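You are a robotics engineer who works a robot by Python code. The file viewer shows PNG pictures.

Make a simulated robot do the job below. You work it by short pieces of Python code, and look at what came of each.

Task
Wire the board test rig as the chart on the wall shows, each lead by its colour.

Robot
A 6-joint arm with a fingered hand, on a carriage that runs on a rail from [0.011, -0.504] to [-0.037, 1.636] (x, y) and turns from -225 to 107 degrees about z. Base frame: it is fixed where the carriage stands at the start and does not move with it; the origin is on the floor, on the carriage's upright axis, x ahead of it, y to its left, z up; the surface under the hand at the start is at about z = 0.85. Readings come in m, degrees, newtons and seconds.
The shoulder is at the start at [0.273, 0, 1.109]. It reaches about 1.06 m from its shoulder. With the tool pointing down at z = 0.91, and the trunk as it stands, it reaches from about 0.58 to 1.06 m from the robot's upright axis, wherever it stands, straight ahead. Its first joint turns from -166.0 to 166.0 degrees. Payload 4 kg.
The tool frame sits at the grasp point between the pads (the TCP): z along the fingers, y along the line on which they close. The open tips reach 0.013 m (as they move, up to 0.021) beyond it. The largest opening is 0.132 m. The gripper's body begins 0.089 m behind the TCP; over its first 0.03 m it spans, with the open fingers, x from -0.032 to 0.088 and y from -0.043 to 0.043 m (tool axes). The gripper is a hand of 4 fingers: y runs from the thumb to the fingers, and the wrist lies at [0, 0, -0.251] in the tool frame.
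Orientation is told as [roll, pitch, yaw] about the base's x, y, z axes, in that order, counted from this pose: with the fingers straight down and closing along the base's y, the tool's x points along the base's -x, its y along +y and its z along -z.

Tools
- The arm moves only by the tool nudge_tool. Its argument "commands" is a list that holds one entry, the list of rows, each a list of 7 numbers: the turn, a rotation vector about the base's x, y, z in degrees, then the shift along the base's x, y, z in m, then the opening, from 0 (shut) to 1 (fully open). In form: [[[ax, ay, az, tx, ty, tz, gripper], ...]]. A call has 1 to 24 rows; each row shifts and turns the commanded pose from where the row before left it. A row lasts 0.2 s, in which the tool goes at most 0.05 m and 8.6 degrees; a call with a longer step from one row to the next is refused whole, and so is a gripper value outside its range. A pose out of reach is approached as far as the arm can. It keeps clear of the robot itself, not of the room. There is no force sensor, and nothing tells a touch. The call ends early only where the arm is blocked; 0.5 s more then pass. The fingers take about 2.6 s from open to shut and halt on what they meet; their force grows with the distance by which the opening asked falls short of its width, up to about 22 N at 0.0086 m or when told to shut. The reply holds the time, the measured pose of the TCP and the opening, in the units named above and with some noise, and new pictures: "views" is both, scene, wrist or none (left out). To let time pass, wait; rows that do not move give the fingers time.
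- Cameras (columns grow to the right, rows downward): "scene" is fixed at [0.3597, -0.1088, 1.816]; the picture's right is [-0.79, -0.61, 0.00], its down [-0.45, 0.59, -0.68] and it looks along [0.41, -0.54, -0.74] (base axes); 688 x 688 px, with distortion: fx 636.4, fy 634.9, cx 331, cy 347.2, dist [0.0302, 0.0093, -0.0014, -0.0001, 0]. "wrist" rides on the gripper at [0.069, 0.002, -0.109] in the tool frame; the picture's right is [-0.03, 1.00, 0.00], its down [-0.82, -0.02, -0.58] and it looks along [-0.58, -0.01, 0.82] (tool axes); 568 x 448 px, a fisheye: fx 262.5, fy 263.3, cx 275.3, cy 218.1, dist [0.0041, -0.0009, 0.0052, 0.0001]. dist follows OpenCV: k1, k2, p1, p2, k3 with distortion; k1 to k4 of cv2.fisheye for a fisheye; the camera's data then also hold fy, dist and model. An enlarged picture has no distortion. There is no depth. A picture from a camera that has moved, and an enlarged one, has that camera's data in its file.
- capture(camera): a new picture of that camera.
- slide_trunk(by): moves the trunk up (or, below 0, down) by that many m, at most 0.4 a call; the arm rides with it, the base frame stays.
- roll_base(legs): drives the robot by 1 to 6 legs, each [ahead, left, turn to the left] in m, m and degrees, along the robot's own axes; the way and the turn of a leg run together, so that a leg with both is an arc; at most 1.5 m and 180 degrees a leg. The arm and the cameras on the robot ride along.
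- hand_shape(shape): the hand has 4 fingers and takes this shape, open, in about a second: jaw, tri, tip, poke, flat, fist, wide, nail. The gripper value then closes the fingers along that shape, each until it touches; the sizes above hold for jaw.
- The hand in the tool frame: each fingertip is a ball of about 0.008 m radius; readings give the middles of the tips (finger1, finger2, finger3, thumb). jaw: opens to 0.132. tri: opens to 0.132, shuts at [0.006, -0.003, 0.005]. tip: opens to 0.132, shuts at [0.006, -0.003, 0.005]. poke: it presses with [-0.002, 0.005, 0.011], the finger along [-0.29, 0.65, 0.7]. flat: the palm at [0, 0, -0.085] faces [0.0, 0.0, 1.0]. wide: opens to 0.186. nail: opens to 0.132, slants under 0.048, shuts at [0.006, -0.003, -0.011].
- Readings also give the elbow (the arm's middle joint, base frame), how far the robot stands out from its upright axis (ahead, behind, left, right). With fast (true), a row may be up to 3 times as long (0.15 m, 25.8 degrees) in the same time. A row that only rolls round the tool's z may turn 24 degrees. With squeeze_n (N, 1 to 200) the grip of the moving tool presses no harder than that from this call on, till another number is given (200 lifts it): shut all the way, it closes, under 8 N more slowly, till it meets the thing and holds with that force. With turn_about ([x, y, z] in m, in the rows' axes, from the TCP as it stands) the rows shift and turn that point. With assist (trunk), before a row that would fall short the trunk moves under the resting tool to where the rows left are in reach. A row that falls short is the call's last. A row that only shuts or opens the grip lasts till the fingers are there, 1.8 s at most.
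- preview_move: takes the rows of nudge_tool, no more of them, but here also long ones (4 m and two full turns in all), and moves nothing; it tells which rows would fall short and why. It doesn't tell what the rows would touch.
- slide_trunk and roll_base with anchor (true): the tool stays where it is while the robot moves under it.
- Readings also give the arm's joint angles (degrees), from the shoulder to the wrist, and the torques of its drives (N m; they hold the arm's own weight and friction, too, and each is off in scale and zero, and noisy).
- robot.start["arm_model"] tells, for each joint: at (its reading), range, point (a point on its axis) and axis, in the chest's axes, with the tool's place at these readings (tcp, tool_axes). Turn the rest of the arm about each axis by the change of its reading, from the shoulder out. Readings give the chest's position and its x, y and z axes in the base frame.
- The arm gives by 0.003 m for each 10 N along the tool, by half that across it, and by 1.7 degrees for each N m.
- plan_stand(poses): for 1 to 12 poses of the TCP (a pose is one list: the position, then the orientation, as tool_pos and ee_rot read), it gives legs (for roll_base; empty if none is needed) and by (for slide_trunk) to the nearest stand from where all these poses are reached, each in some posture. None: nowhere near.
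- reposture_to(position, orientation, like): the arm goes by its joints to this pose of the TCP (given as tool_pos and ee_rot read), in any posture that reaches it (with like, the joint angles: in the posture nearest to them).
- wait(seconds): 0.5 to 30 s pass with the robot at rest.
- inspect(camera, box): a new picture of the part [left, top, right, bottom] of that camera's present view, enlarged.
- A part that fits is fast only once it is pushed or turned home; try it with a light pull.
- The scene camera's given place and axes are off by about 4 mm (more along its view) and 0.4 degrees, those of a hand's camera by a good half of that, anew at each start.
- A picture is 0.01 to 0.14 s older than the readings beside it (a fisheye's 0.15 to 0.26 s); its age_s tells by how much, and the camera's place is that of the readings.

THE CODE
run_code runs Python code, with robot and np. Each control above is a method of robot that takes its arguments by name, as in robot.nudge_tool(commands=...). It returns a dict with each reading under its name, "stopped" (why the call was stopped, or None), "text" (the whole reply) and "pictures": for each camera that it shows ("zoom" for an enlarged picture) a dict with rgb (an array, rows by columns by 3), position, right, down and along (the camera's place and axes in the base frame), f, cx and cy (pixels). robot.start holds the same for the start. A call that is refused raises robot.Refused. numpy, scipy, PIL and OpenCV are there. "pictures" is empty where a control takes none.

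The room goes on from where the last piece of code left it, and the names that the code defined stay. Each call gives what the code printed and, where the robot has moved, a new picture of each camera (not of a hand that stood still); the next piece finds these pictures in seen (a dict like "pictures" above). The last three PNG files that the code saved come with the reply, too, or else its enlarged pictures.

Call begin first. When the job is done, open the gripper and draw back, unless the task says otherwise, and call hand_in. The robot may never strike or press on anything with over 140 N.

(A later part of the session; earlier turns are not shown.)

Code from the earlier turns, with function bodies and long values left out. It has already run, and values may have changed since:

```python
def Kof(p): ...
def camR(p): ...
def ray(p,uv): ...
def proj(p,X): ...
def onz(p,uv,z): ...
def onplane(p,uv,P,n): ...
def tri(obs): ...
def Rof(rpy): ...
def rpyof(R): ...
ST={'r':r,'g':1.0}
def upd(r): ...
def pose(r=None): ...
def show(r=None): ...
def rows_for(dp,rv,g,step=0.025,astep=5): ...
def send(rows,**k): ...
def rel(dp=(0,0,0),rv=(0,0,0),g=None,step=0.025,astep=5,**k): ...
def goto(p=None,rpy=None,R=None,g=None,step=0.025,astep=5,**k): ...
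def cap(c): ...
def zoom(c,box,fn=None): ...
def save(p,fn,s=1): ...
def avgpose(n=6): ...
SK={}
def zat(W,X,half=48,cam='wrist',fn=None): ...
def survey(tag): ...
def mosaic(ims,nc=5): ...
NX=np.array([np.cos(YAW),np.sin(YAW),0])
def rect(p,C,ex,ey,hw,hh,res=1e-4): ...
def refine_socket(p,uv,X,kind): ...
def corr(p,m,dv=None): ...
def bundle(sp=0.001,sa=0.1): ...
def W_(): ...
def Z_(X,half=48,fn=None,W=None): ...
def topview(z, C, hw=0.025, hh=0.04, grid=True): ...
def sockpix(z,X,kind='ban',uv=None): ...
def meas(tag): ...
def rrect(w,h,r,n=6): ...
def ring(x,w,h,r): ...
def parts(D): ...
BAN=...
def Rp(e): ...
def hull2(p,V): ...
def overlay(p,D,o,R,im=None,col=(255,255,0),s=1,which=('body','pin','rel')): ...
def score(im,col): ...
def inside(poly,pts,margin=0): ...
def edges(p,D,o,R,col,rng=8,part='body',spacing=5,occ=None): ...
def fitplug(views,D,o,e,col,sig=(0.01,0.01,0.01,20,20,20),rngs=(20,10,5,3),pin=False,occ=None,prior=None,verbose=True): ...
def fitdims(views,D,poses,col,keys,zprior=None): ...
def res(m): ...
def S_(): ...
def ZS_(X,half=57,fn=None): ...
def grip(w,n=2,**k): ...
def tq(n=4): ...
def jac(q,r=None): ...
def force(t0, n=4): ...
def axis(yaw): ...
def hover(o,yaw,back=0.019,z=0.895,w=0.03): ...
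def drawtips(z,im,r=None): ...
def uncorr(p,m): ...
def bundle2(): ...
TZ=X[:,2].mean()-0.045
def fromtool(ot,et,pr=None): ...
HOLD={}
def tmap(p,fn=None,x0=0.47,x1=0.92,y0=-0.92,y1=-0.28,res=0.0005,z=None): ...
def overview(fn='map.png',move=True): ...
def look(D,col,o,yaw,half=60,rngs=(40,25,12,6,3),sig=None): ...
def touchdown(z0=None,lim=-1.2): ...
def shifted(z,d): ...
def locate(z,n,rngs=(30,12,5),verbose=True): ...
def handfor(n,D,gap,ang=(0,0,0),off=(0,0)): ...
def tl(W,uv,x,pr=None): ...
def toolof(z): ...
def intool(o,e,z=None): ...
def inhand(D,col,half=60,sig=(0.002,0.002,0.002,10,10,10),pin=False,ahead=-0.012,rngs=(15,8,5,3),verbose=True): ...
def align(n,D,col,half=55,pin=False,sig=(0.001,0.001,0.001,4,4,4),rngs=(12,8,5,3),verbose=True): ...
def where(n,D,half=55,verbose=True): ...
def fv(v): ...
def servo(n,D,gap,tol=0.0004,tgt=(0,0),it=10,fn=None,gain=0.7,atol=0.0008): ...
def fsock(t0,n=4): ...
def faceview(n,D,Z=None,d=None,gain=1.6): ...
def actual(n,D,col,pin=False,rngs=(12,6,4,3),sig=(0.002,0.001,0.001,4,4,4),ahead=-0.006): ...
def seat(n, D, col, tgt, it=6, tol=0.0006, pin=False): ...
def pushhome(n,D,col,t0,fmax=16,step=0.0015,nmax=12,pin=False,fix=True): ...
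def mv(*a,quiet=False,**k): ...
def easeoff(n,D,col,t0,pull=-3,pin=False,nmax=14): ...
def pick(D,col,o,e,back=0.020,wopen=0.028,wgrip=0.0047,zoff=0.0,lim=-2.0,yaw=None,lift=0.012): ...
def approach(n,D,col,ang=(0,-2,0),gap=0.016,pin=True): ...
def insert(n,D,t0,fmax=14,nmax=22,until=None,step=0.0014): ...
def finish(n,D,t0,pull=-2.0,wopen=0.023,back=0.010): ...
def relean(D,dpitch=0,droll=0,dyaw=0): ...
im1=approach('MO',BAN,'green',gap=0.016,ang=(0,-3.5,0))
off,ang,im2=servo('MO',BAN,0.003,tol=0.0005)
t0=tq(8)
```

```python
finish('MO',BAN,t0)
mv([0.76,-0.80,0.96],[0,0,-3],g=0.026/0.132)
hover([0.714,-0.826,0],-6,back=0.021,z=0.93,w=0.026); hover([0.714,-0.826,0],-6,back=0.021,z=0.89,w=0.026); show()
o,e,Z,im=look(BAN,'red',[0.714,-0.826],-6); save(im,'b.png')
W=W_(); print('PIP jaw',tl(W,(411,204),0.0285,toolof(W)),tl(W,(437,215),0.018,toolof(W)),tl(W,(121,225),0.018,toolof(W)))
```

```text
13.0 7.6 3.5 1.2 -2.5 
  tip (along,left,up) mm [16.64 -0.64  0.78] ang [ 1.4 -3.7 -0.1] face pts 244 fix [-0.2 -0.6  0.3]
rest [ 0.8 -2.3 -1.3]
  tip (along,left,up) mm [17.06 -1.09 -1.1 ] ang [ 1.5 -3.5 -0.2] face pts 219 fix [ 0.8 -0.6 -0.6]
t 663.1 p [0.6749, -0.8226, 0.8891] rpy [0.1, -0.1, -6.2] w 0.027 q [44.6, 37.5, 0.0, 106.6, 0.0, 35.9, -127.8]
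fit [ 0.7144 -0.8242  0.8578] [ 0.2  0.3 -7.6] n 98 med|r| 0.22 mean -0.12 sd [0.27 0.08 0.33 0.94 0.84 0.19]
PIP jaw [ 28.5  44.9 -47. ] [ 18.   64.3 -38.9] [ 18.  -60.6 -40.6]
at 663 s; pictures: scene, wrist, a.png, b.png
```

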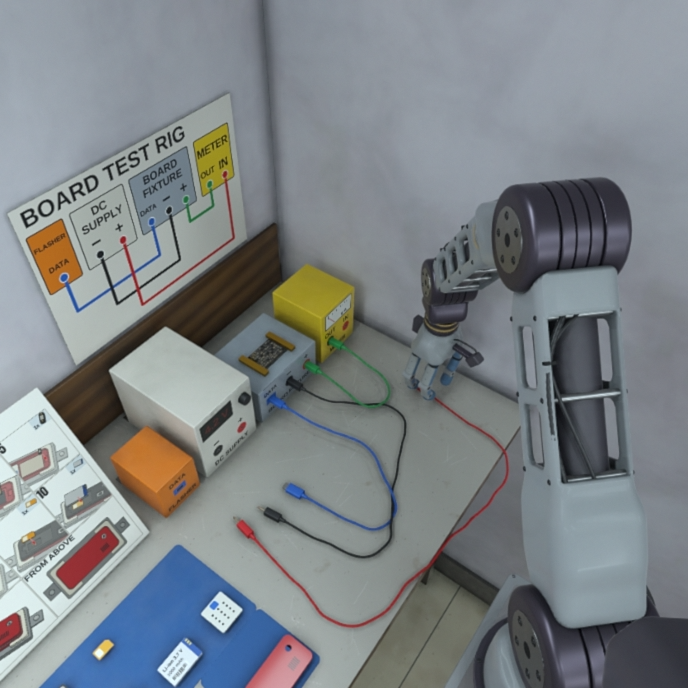

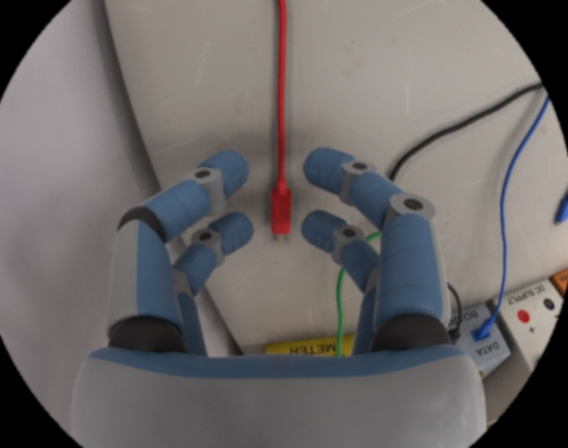

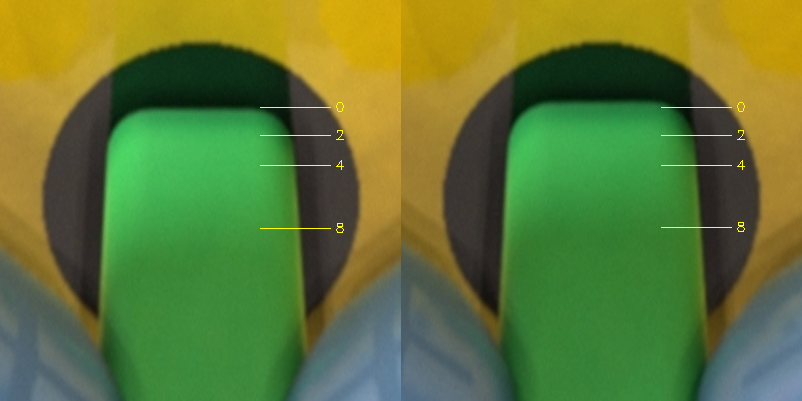

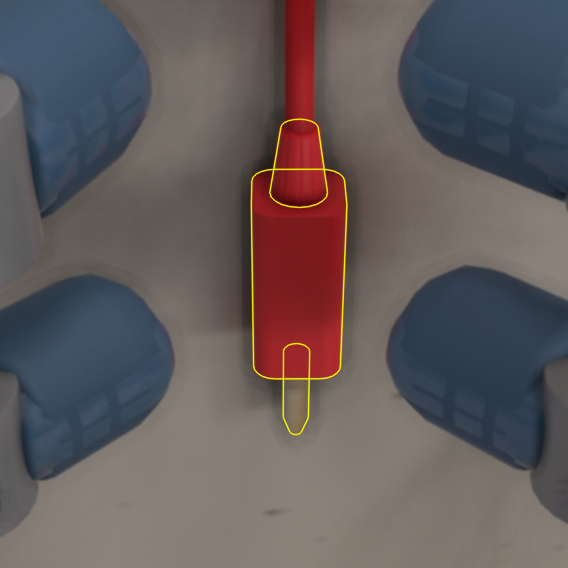

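```python
pick(BAN,'red',o,e,back=0.0215,wopen=0.026,lift=0.015)
mv([0.73,-0.826,0.90],[-3,0,-2],step=0.007); inhand(BAN,'red',pin=True)
mv([0.785,-0.833,0.905],[-4,0,1.3],step=0.007); o,e,Z,im=inhand(BAN,'red',pin=True); save(im,'b.png'); show()
```

```text
fit [ 0.7137 -0.8227  0.8576] [ 0.1  0.4 -7.5] n 103 med|r| 0.22 mean -0.06 sd [0.27 0.08 0.28 0.83 0.76 0.17]
touch at 0.8633 [0.676, -0.8181, 0.8647] [-0.  -0.2 -2.1]
fit [ 0.7145 -0.8234  0.8571] [-0.   0.4 -7.6] n 106 med|r| 0.20 mean 0.01 sd [0.25 0.08 0.25 0.76 0.69 0.16]
[-0.0391 -0.0004  0.0062] [-0.0511  0.3205 -0.1874]
0.0056 [[0.0187, 0.0063, 0.0039], [-0.0184, 0.0118, 0.0049], [-0.0186, -0.012, 0.0045], [0.018, -0.0072, 0.0036]]
in hand [-39.3   0.5   6.3] [-1.3 -0.7 -0. ] world [ 0.7149 -0.8225  0.8571] [-1.3 -0.8 -7.4] n 87 res 0.27
in hand [-39.4   0.3   7.9] [-2.3 -0.5  0.1] world [ 0.7153 -0.8217  0.8694] [-2.3 -0.5 -7.4] n 112 res 0.36
in hand [-39.9   0.4   7.9] [-2.3 -1.  -0.2] world [ 0.7688 -0.827   0.8928] [-5.4 -1.1 -1.9] n 99 res 0.28
in hand [-39.9   0.4   7.4] [-1.2 -1.5 -0.1] world [ 0.8242 -0.8321  0.8981] [-5.2 -1.2  1. ] n 109 res 0.33
t 685.0 p [0.7845, -0.8322, 0.9053] rpy [-3.9, 0.3, 1.0] w 0.0045 q [37.1, 44.1, 0.0, 89.5, -4.7, 44.4, -124.1]
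at 685 s; pictures: scene, wrist, a.png, b.png
```

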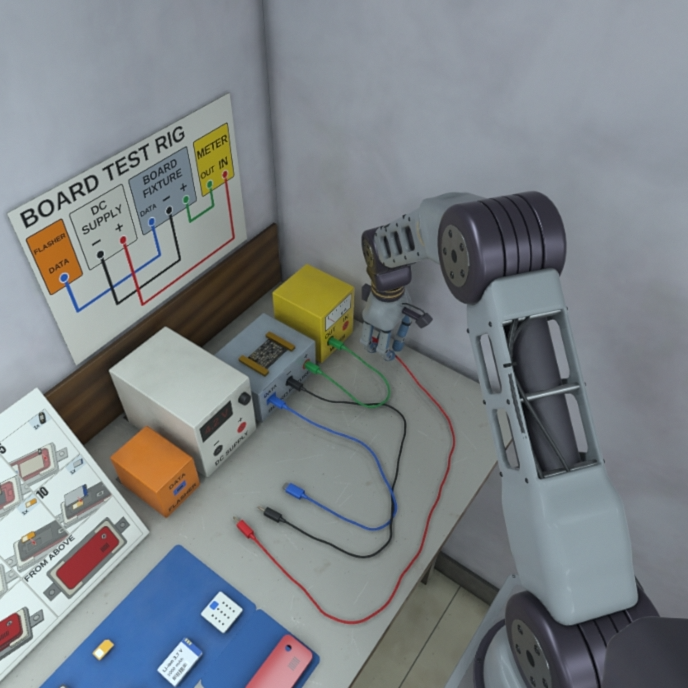

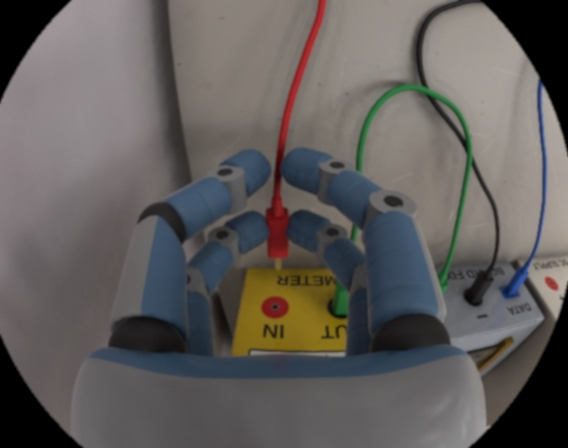

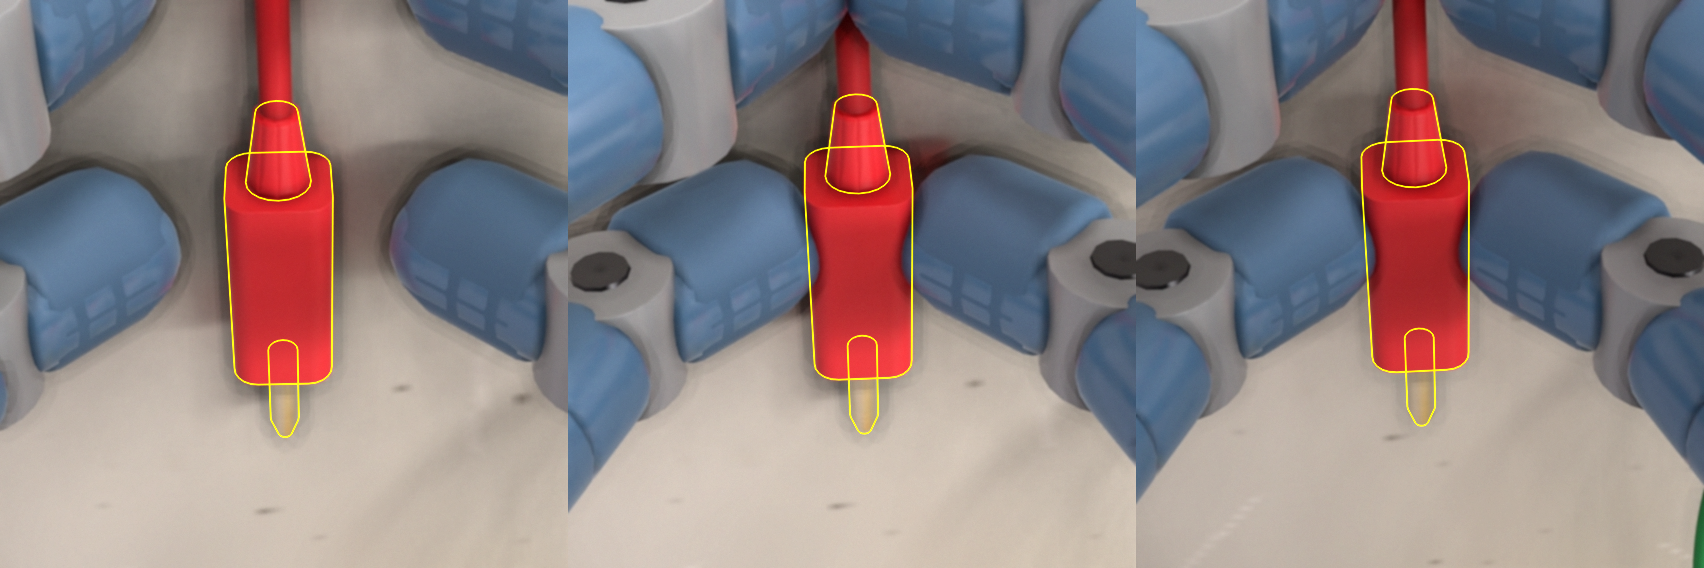

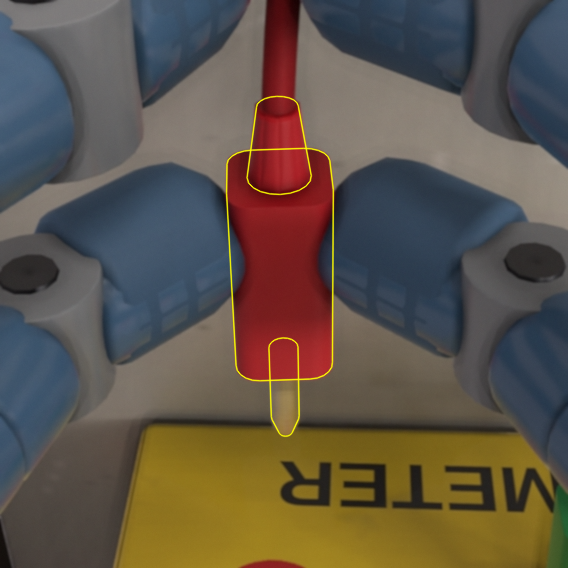

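```python
def insert(n,D,t0,fmax=17.5,fhome=13.5,nmax=24,until=None,step=0.0014):
    ims=[]; off,ang,im=where(n,D,verbose=False); F=np.zeros(3)
    for i in range(nmax):
        c=np.array([step,0,0])
        if off[0]<0.001: c[1:]=-0.5*off[1:]*(abs(off[1:])>0.0003)
        else: c[1:]=-np.clip(F[1:]*0.0003,-0.0006,0.0006)*(abs(F[1:])>1.3)
        mv(dp=fv(c),learn=0,quiet=True); F=fsock(t0,2); print('F',F.round(1),end=''); off,ang,im=where(n,D); ims.append(faceview(n,D))
        if F[0]>fmax or (F[0]>fhome and off[0]>D['pl']+0.001) or (F[0]>6 and off[0]<0.0015) or off[0]>(until or D['pl']+0.004): break
    k=np.unique(np.linspace(0,len(ims)-1,6).round().astype(int)); save(mosaic([ims[j] for j in k],3),'a.png')
    save(np.clip(im*1.4,0,255).astype(np.uint8),'b.png')
im1=approach('MI',BAN,'red',gap=0.018,ang=(-4.5,-2.5,0)); show()
off,ang,im2=servo('MI',BAN,0.003,tol=0.0005)
save(np.clip(np.hstack([im1,im2,HOLD['Z']['rgb']])*1.3,0,255).astype(np.uint8),'a.png'); ZS_(SK['MI']-0.03*NX+[0,0,0.03],fn='b.png');
```

```text
face fix mm [-0.56 -1.13 -0.43] n 473 res 0.20 sd [0.05 0.01 0.05]
  in hand [-39.9   0.4   7.5] [-1.3 -1.2 -0.1] n 113 | tip (along,left,up) mm [-17.91  -1.17  -1.3 ] ang [-4.7 -2.3 -0.2]
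  face fix mm [-0.56 -1.13 -0.43] n 472 res 0.20 sd [0.05 0.01 0.05]
  in hand [-39.9   0.4   7.5] [-1.3 -1.2 -0.1] n 111 | tip (along,left,up) mm [-17.9   -1.18  -1.34] ang [-4.7 -2.3 -0.2]
t 686.8 p [0.811, -0.837, 0.9015] rpy [-3.4, -1.2, 1.0] w 0.0045 q [36.4, 46.7, 0.0, 84.7, -2.9, 45.7, -124.8]
  tip (along,left,up) mm [-17.95  -1.19  -1.3 ] ang [-4.7 -2.3 -0.2] face pts 536 fix [-0.6 -1.1 -0.4]
  tip (along,left,up) mm [-3.99 -0.14 -0.59] ang [-4.7 -2.3 -0.3] face pts 344 fix [-0.6 -0.3 -0.3]
  tip (along,left,up) mm [-4.   -0.18 -0.5 ] ang [-4.7 -2.3 -0.3] face pts 344 fix [-0.7 -0.3 -0.4]
  tip (along,left,up) mm [-1.88 -0.59  0.02] ang [-4.8 -2.3 -0.2] face pts 308 fix [-0.9 -0.1 -0.7]
  tip (along,left,up) mm [-3.3  -0.37 -0.01] ang [-4.7 -2.3 -0.3] face pts 326 fix [-0.3  0.4 -0.1]
at 692 s; pictures: scene, wrist, a.png, b.png
```

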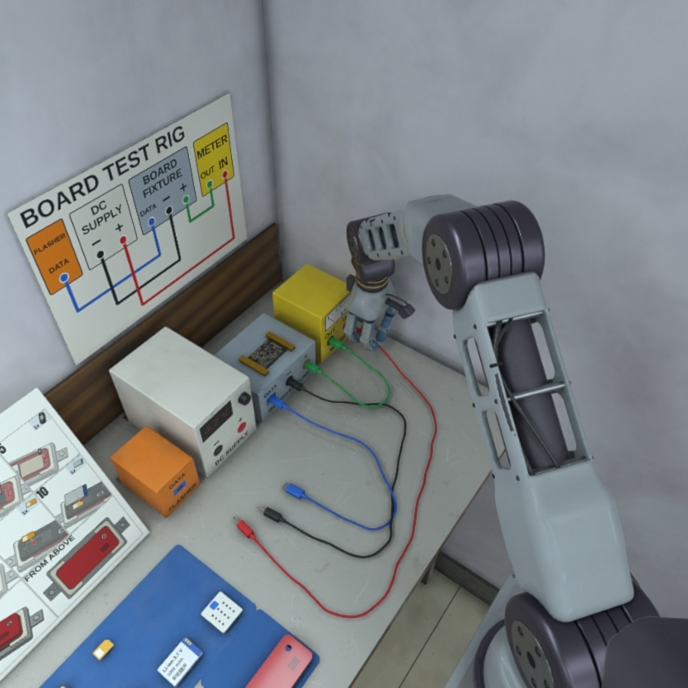

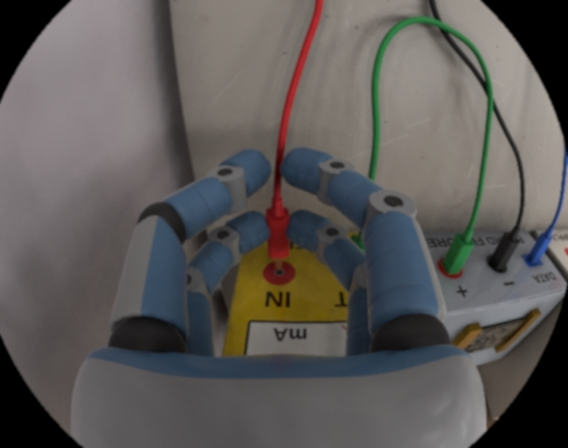

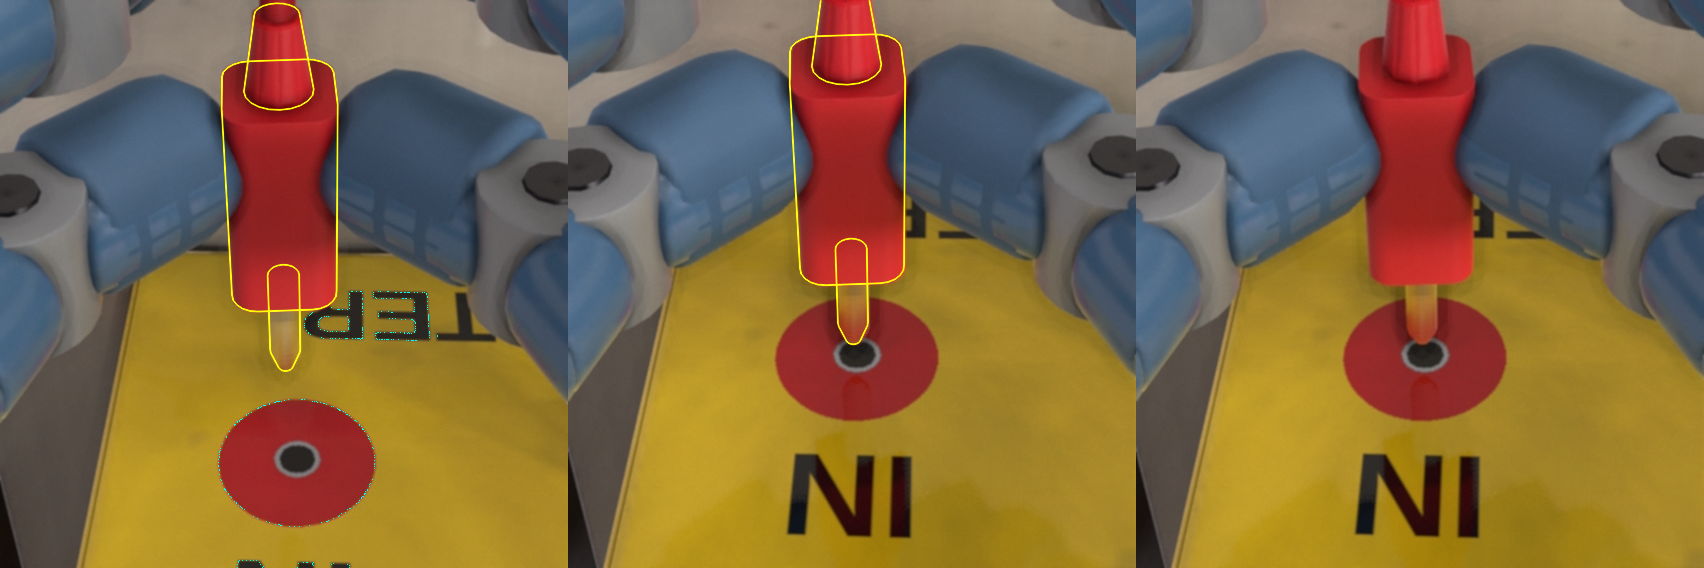

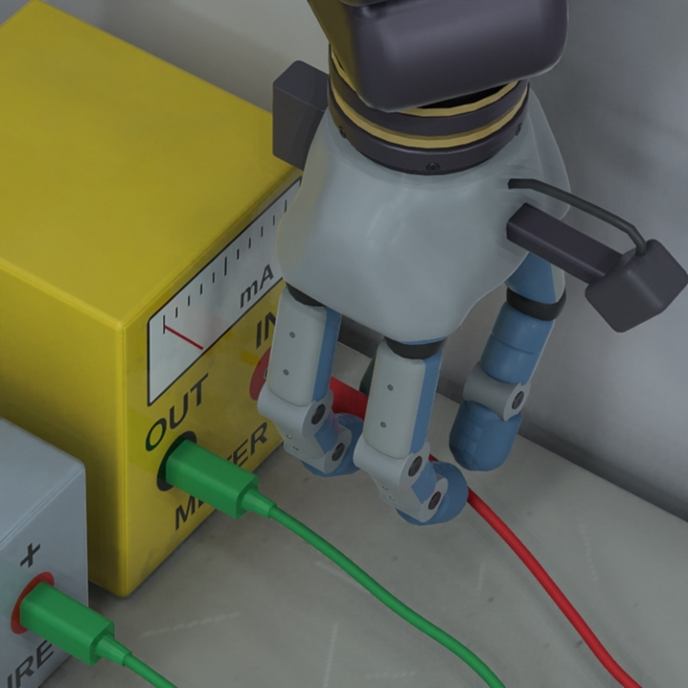

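```python
t0=tq(8); insert('MI',BAN,t0)
```

```text
F [ 0.2  0.1 -0. ]  tip (along,left,up) mm [-1.88 -0.53  0.95] ang [-4.7 -2.3 -0.3] face pts 286 fix [-0.7 -0.3  0.7]
F [-0.  -0.  -0.1]  tip (along,left,up) mm [-0.5  -0.21 -0.26] ang [-4.7 -2.2 -0.3] face pts 272 fix [-0.5 -0.3  0.2]
F [0.  0.1 0.3]  tip (along,left,up) mm [ 1.17 -0.19 -1.17] ang [-4.7 -2.3 -0.4] face pts 253 fix [ 0.8 -0.6  0.3]
F [0.1 0.1 0.1]  tip (along,left,up) mm [ 2.4   0.65 -0.98] ang [-4.8 -2.2 -0.2] face pts 225 fix [ 0.2  0.5 -0.1]
F [ 0.4 -0.3  0.6]  tip (along,left,up) mm [ 4.34 -0.28 -0.2 ] ang [-4.7 -2.2 -0.2] face pts 211 fix [ 0.2 -1.5 -0.7]
F [ 2.1 -0.3  0.5]  tip (along,left,up) mm [ 5.32 -0.44 -0.19] ang [-4.7 -2.3 -0.3] face pts 201 fix [ 0.  -0.9 -0.8]
F [ 3.1 -0.4  0.5]  tip (along,left,up) mm [ 6.26 -0.6  -0.36] ang [-4.8 -2.1 -0.2] face pts 200 fix [ 0.6 -0.6  0.1]
F [ 4.1 -0.8  0.5]  tip (along,left,up) mm [ 7.04 -0.8  -0.24] ang [-4.6 -2.1 -0.3] face pts 194 fix [ 0.3 -0.2 -0.7]
F [ 3.  -0.4  0.5]  tip (along,left,up) mm [ 8.64 -0.53  0.09] ang [-4.7 -2.3 -0.3] face pts 186 fix [-0.8 -1.   0.3]
F [ 3.  -0.2  0.5]  tip (along,left,up) mm [10.23 -0.37 -0.54] ang [-4.8 -2.2 -0.2] face pts 189 fix [ 0.  -1.5 -0.2]
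F [ 3.3 -0.4  0.8]  tip (along,left,up) mm [10.77 -0.56 -0.3 ] ang [-4.7 -2.2 -0.3] face pts 187 fix [ 0.7  1.1 -0. ]
F [ 5.1 -0.3  0.6]  tip (along,left,up) mm [11.45 -0.39 -0.06] ang [-4.6 -2.1 -0.3] face pts 188 fix [ 0.5  0.5 -1.8]
F [ 7.2 -1.   0.5]  tip (along,left,up) mm [12.34 -0.84 -0.12] ang [-4.6 -2.  -0.3] face pts 189 fix [ 0.6 -0.6 -0.5]
F [ 9.5 -0.9  0.5]  tip (along,left,up) mm [13.19 -0.71 -0.14] ang [-4.7 -2.  -0.3] face pts 188 fix [ 0.5 -0.1 -0.8]
F [ 9.2 -1.   0.7]  tip (along,left,up) mm [15.49 -0.77 -0.29] ang [-4.6 -1.9 -0.2] face pts 197 fix [ 0.3 -1.3  0.7]
F [ 9.  -1.2  0.6]  tip (along,left,up) mm [17.54 -0.84 -0.37] ang [-4.6 -2.  -0.2] face pts 167 fix [-0.2 -0.7 -0.9]
F [10.1 -1.   0.3]  tip (along,left,up) mm [17.93 -0.75 -0.52] ang [-4.6 -2.  -0.2] face pts 160 fix [-0.2 -0.6 -0.9]
F [14.1 -1.6 -0.9]  tip (along,left,up) mm [18.25 -0.75 -0.7 ] ang [-4.6 -1.8 -0.3] face pts 156 fix [ 0.9 -1.6  0.1]
at 725 s; pictures: scene, wrist, a.png, b.png
```

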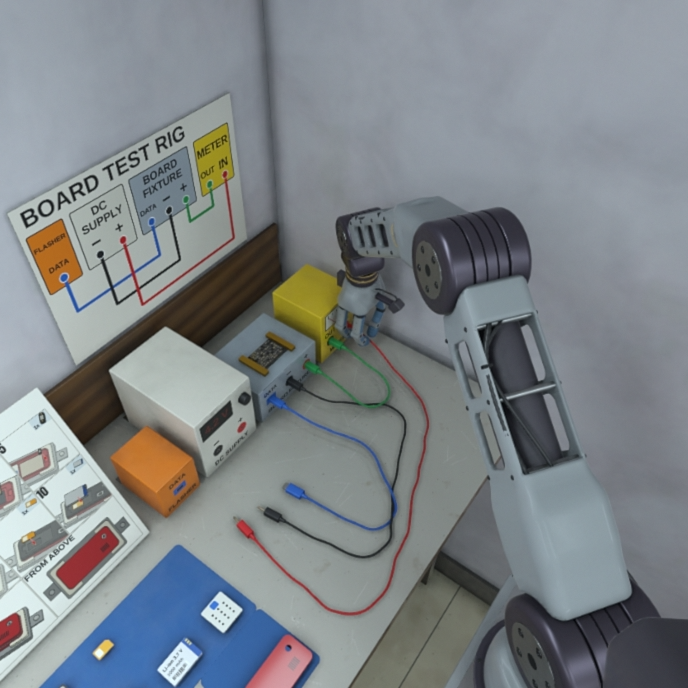

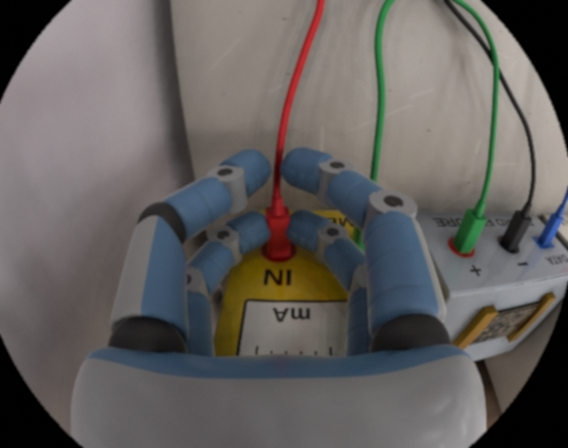

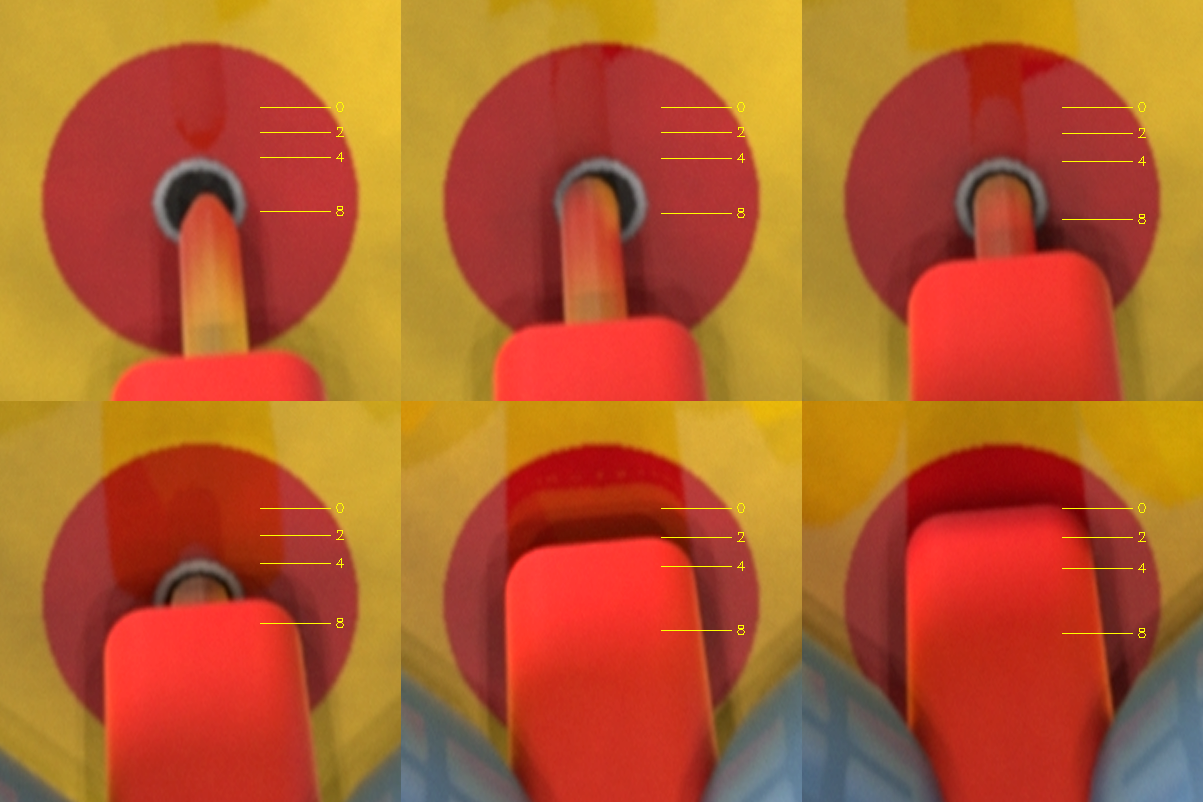

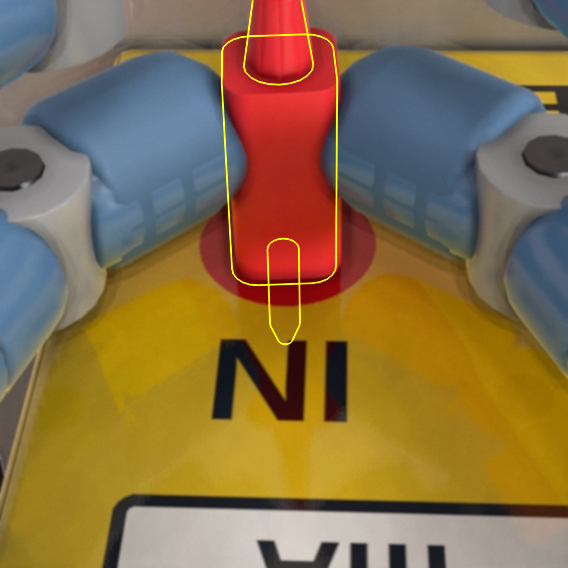

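```python
finish('MI',BAN,t0,wopen=0.020,back=0.014)
mv([0.79,-0.80,0.97],[0,0,0]); overview(); ZS_(SK['MO']-0.015*NX,fn='b.png');
```

```text
8.6 4.1 3.3 -2.1 
  tip (along,left,up) mm [17.08  0.08 -0.14] ang [-4.8 -2.3 -0.3] face pts 155 fix [-0.3 -1.3  0. ]
rest [1.6 2.4 0.8]
  tip (along,left,up) mm [17.4   0.13 -1.65] ang [-4.7 -2.1 -0.2] face pts 140 fix [-0.1 -0.8  0.1]
at 742 s; pictures: scene, wrist, a.png, map.png, b.png
```

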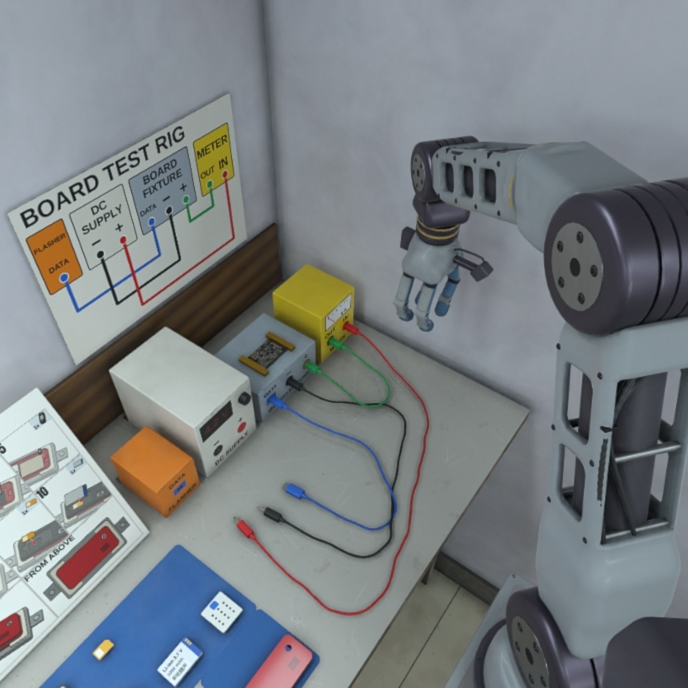

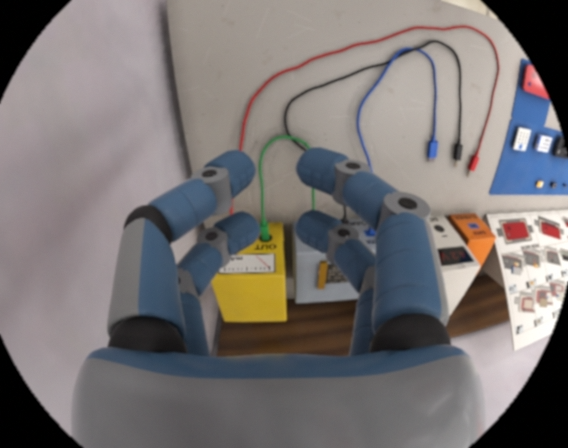

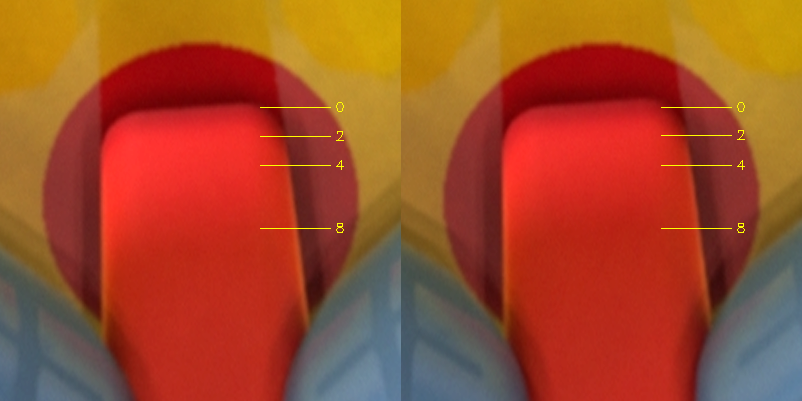

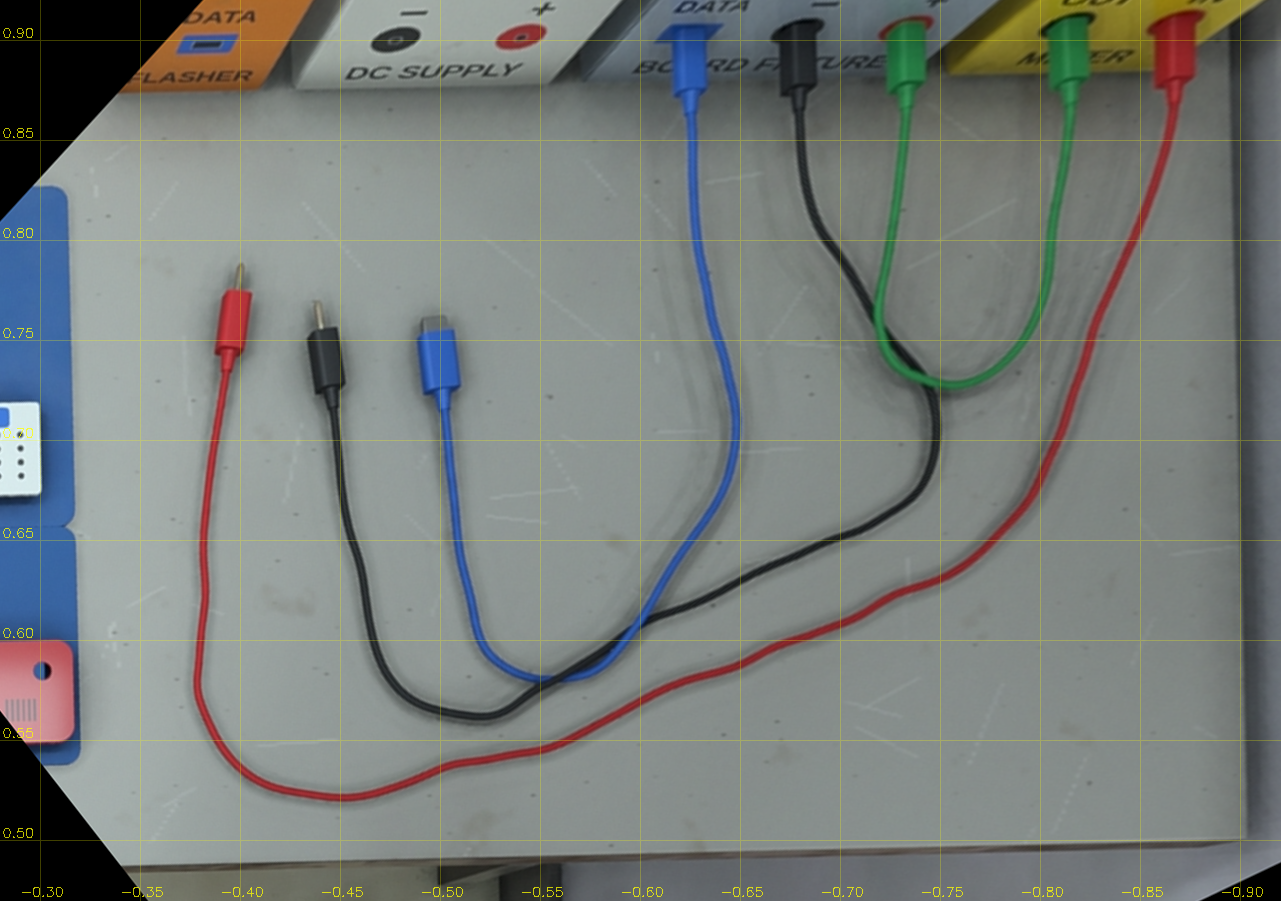

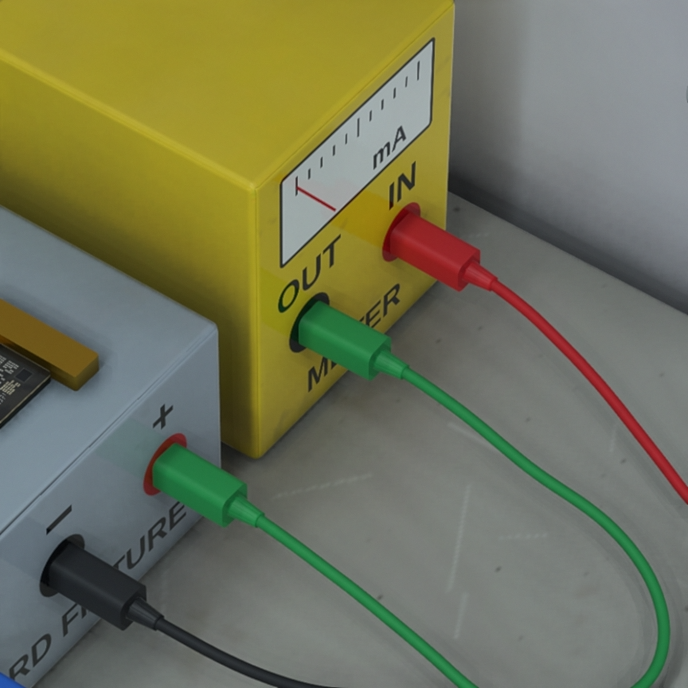

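```python
mv([0.735,-0.40,0.98],[0,0,-5],g=0.028/0.132,step=0.035)
hover([0.772,-0.398,0],-6,back=0.018,z=0.89,w=0.028)
o,e,Z,im=look(BAN,'red',[0.772,-0.398],-6)
assert abs(e[0])<8 and np.linalg.norm(o[:2]-[0.772,-0.398])<0.006
pick(BAN,'red',o,e,back=0.018,lift=0.012)
print(robot.preview_move(commands=[[[0,0,0,-0.10,0.008,0.0,ST['g']]]])['text'])
```

```text
fit [ 0.7721 -0.3974  0.8579] [-1.4  0.1 -7.9] n 100 med|r| 0.23 mean -0.03 sd [0.3  0.06 0.38 0.65 0.94 0.18]
fit [ 0.7704 -0.398   0.857 ] [-0.2  0.7 -7.8] n 105 med|r| 0.25 mean -0.02 sd [0.24 0.08 0.27 0.83 0.76 0.17]
touch at 0.8634 [0.7358, -0.3926, 0.8636] [-0.1 -0.6 -3.1]
fit [ 0.7712 -0.3972  0.8567] [-0.2  0.5 -7.8] n 108 med|r| 0.24 mean 0.02 sd [0.24 0.08 0.25 0.78 0.71 0.16]
[-0.0355 -0.0006  0.0062] [-0.2913  0.4901 -0.1284]
0.007 [[0.0179, 0.0044, 0.0017], [-0.018, 0.0113, 0.0039], [-0.0189, -0.0117, 0.0038], [0.0194, -0.0061, 0.0025]]
in hand [-36.    0.6   5.5] [-0.7 -0.2  0.8] world [ 0.7719 -0.3974  0.8575] [-0.7 -0.2 -6.9] n 87 res 0.35
in hand [-35.9   0.6   7.4] [ 0.  -1.4  0.1] world [ 0.772  -0.3971  0.8666] [ 0.  -1.2 -7.6] n 119 res 0.49
every row is in reach
fingertips at the last pose, as now bent (base frame): [[0.62, -0.372, 0.87], [0.656, -0.374, 0.869], [0.652, -0.4, 0.869], [0.616, -0.392, 0.87]]
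at 764 s; pictures: scene, wrist, a.png
```

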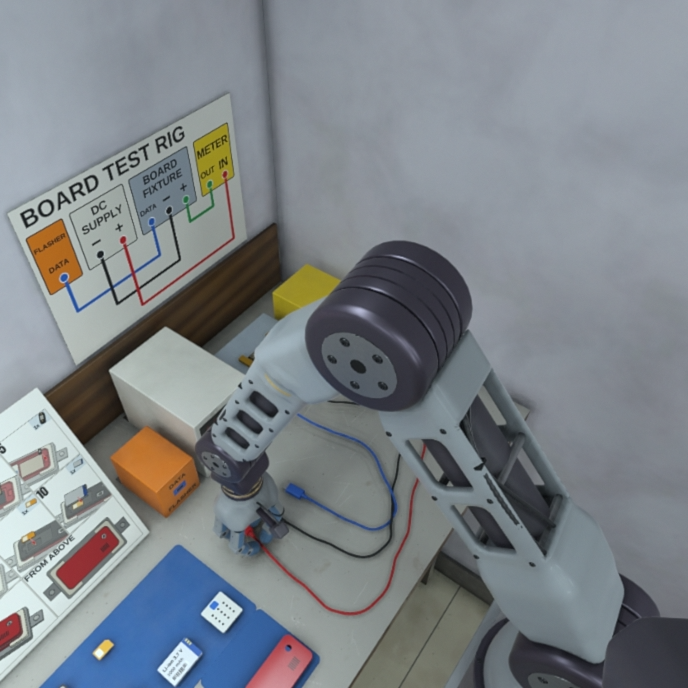

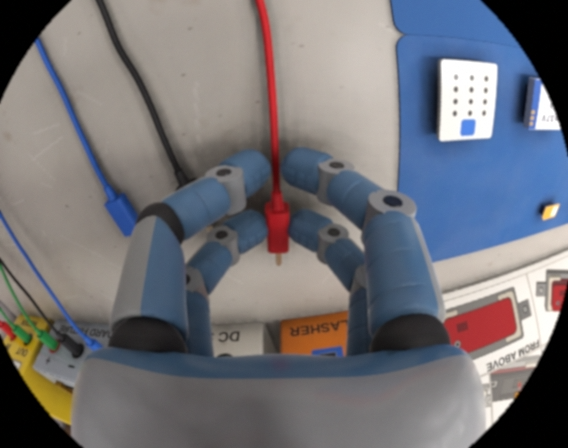

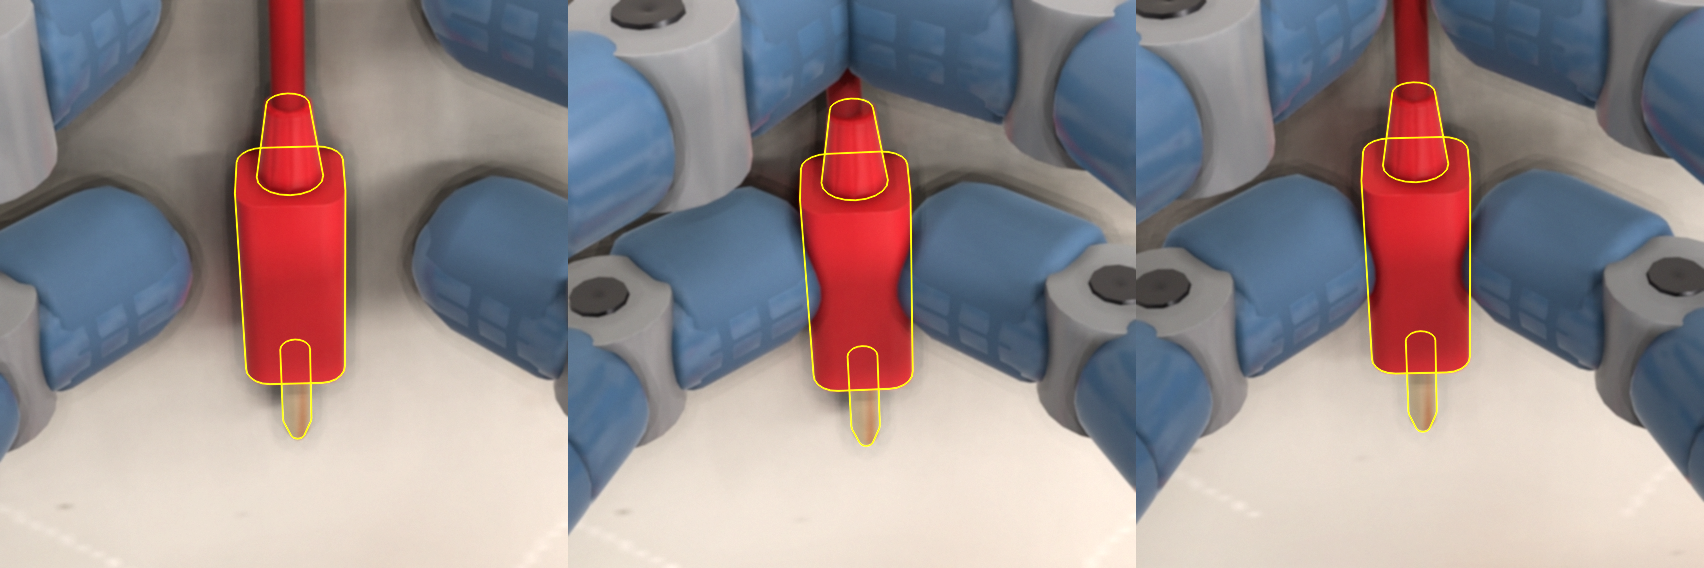

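```python
mv([0.69,-0.386,0.878],[0,0,-3],step=0.007); save(cap('wrist'),'b.png')
mv([0.648,-0.382,0.878],[0,0,3],step=0.007); inhand(BAN,'red',pin=True)
mv([0.648,-0.382,TZ+0.016],step=0.005); grip(0.026); mv(dp=[0,0,0.04],step=0.012); show()
mv([0.70,-0.42,0.96],[0,0,0]); overview();
```

```text
in hand [-36.1   0.7   6.8] [-0.6 -1.9  0. ] world [ 0.6852 -0.3793  0.8704] [-0.6 -2.1  3. ] n 111 res 0.27
t 773.2 p [0.6476, -0.3837, 0.9057] rpy [0.0, -0.1, 3.1] w 0.0258 q [-9.1, 21.2, 0.0, 136.6, -0.2, 22.1, -83.1]
at 778 s; pictures: scene, wrist, b.png, map.png
```

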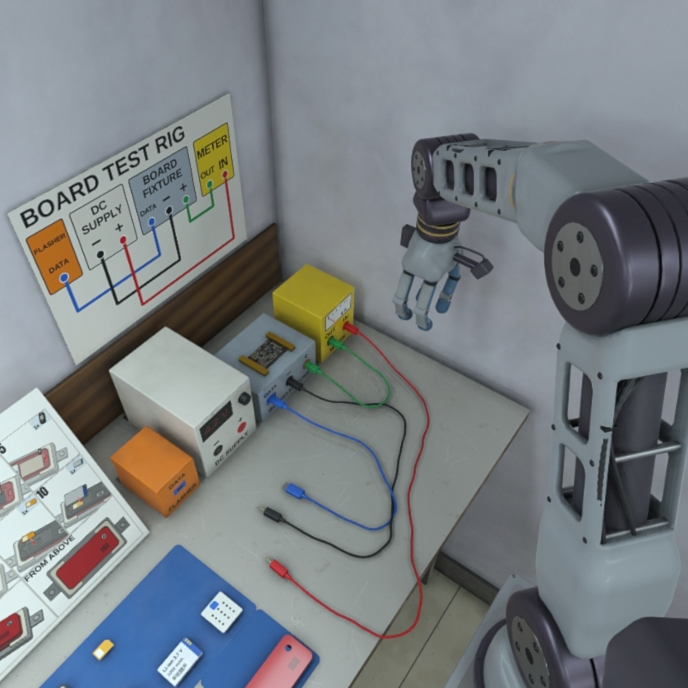

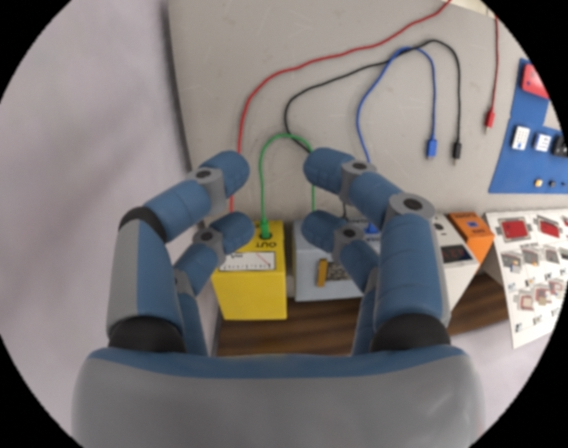

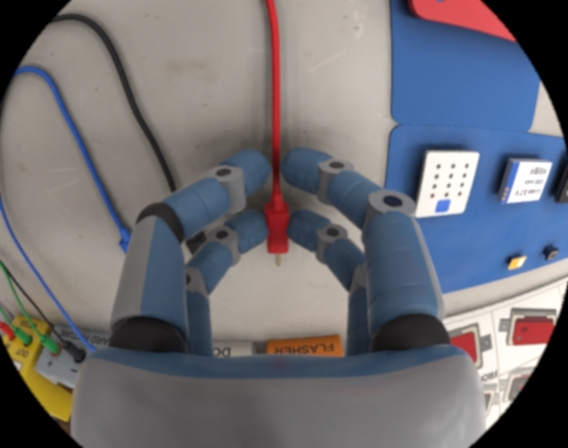

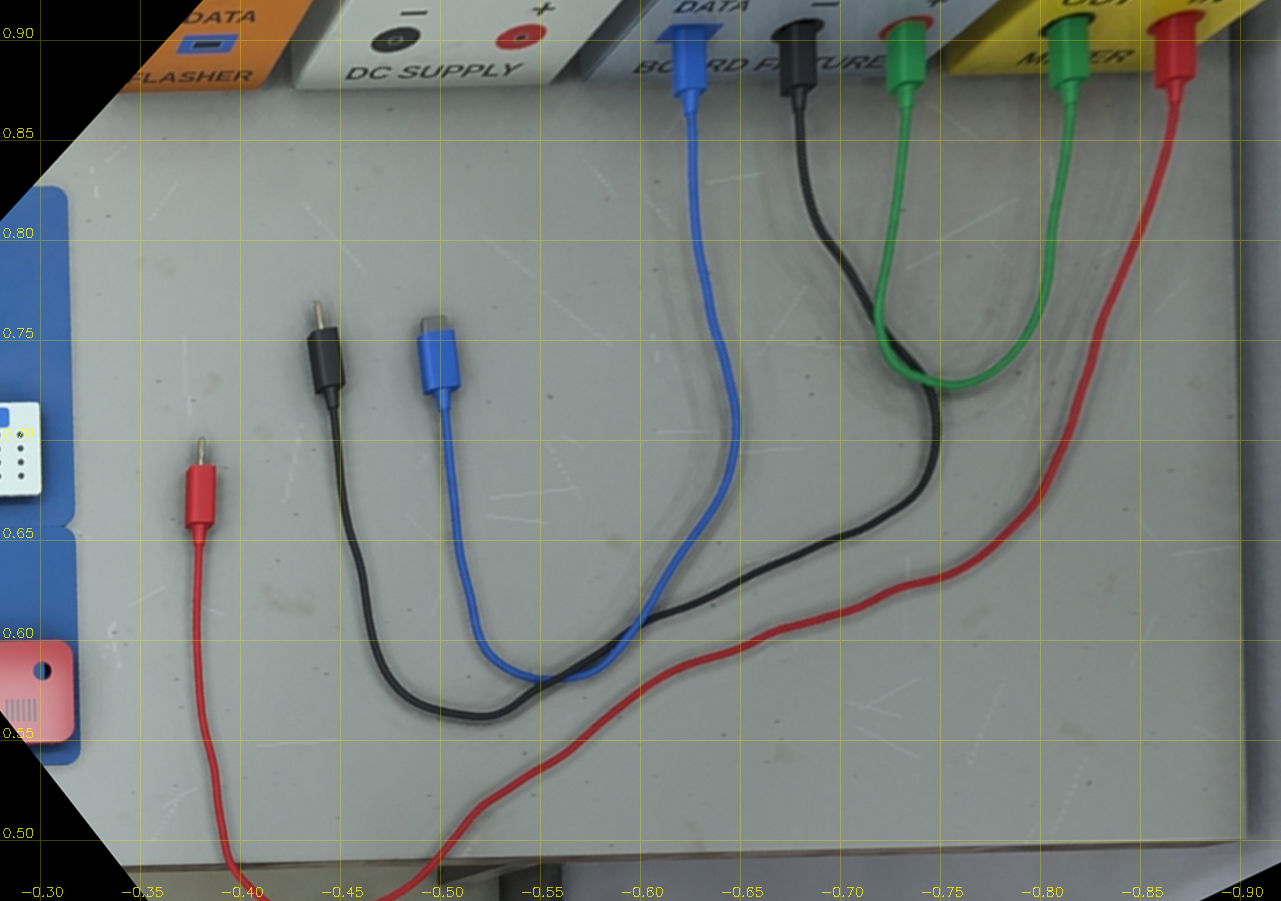

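```python
mv([0.715,-0.447,0.97],[0,0,6],g=0.028/0.132,step=0.035)
hover([0.753,-0.441,0],7,back=0.021,z=0.89,w=0.028)
o,e,Z,im=look(BAN,'black',[0.753,-0.441],7)
assert abs(e[0])<8 and np.linalg.norm(o[:2]-[0.753,-0.441])<0.006
pick(BAN,'black',o,e,back=0.0215,lift=0.014)
mv([0.755,-0.385,0.885],[0,0,25],step=0.007); inhand(BAN,'black',pin=True)
mv([0.795,-0.345,0.89],[0,0,30],step=0.007); inhand(BAN,'black',pin=True)
```

```text
fit [ 0.7523 -0.4402  0.8583] [11.9  0.2  9. ] n 76 med|r| 0.37 mean -0.29 sd [0.36 0.1  0.51 1.   0.93 0.29]
Traceback (most recent call last):
  File "code69", line 5, in <module>
    assert abs(e[0])<8 and np.linalg.norm(o[:2]-[0.753,-0.441])<0.006
           ^^^^^^^^^^^^^^^^^^^^^^^^^^^^^^^^^^^^^^^^^^^^^^^^^^^^^^^^^^
AssertionError
at 783 s; pictures: scene, wrist, 2086_zoom.png
```

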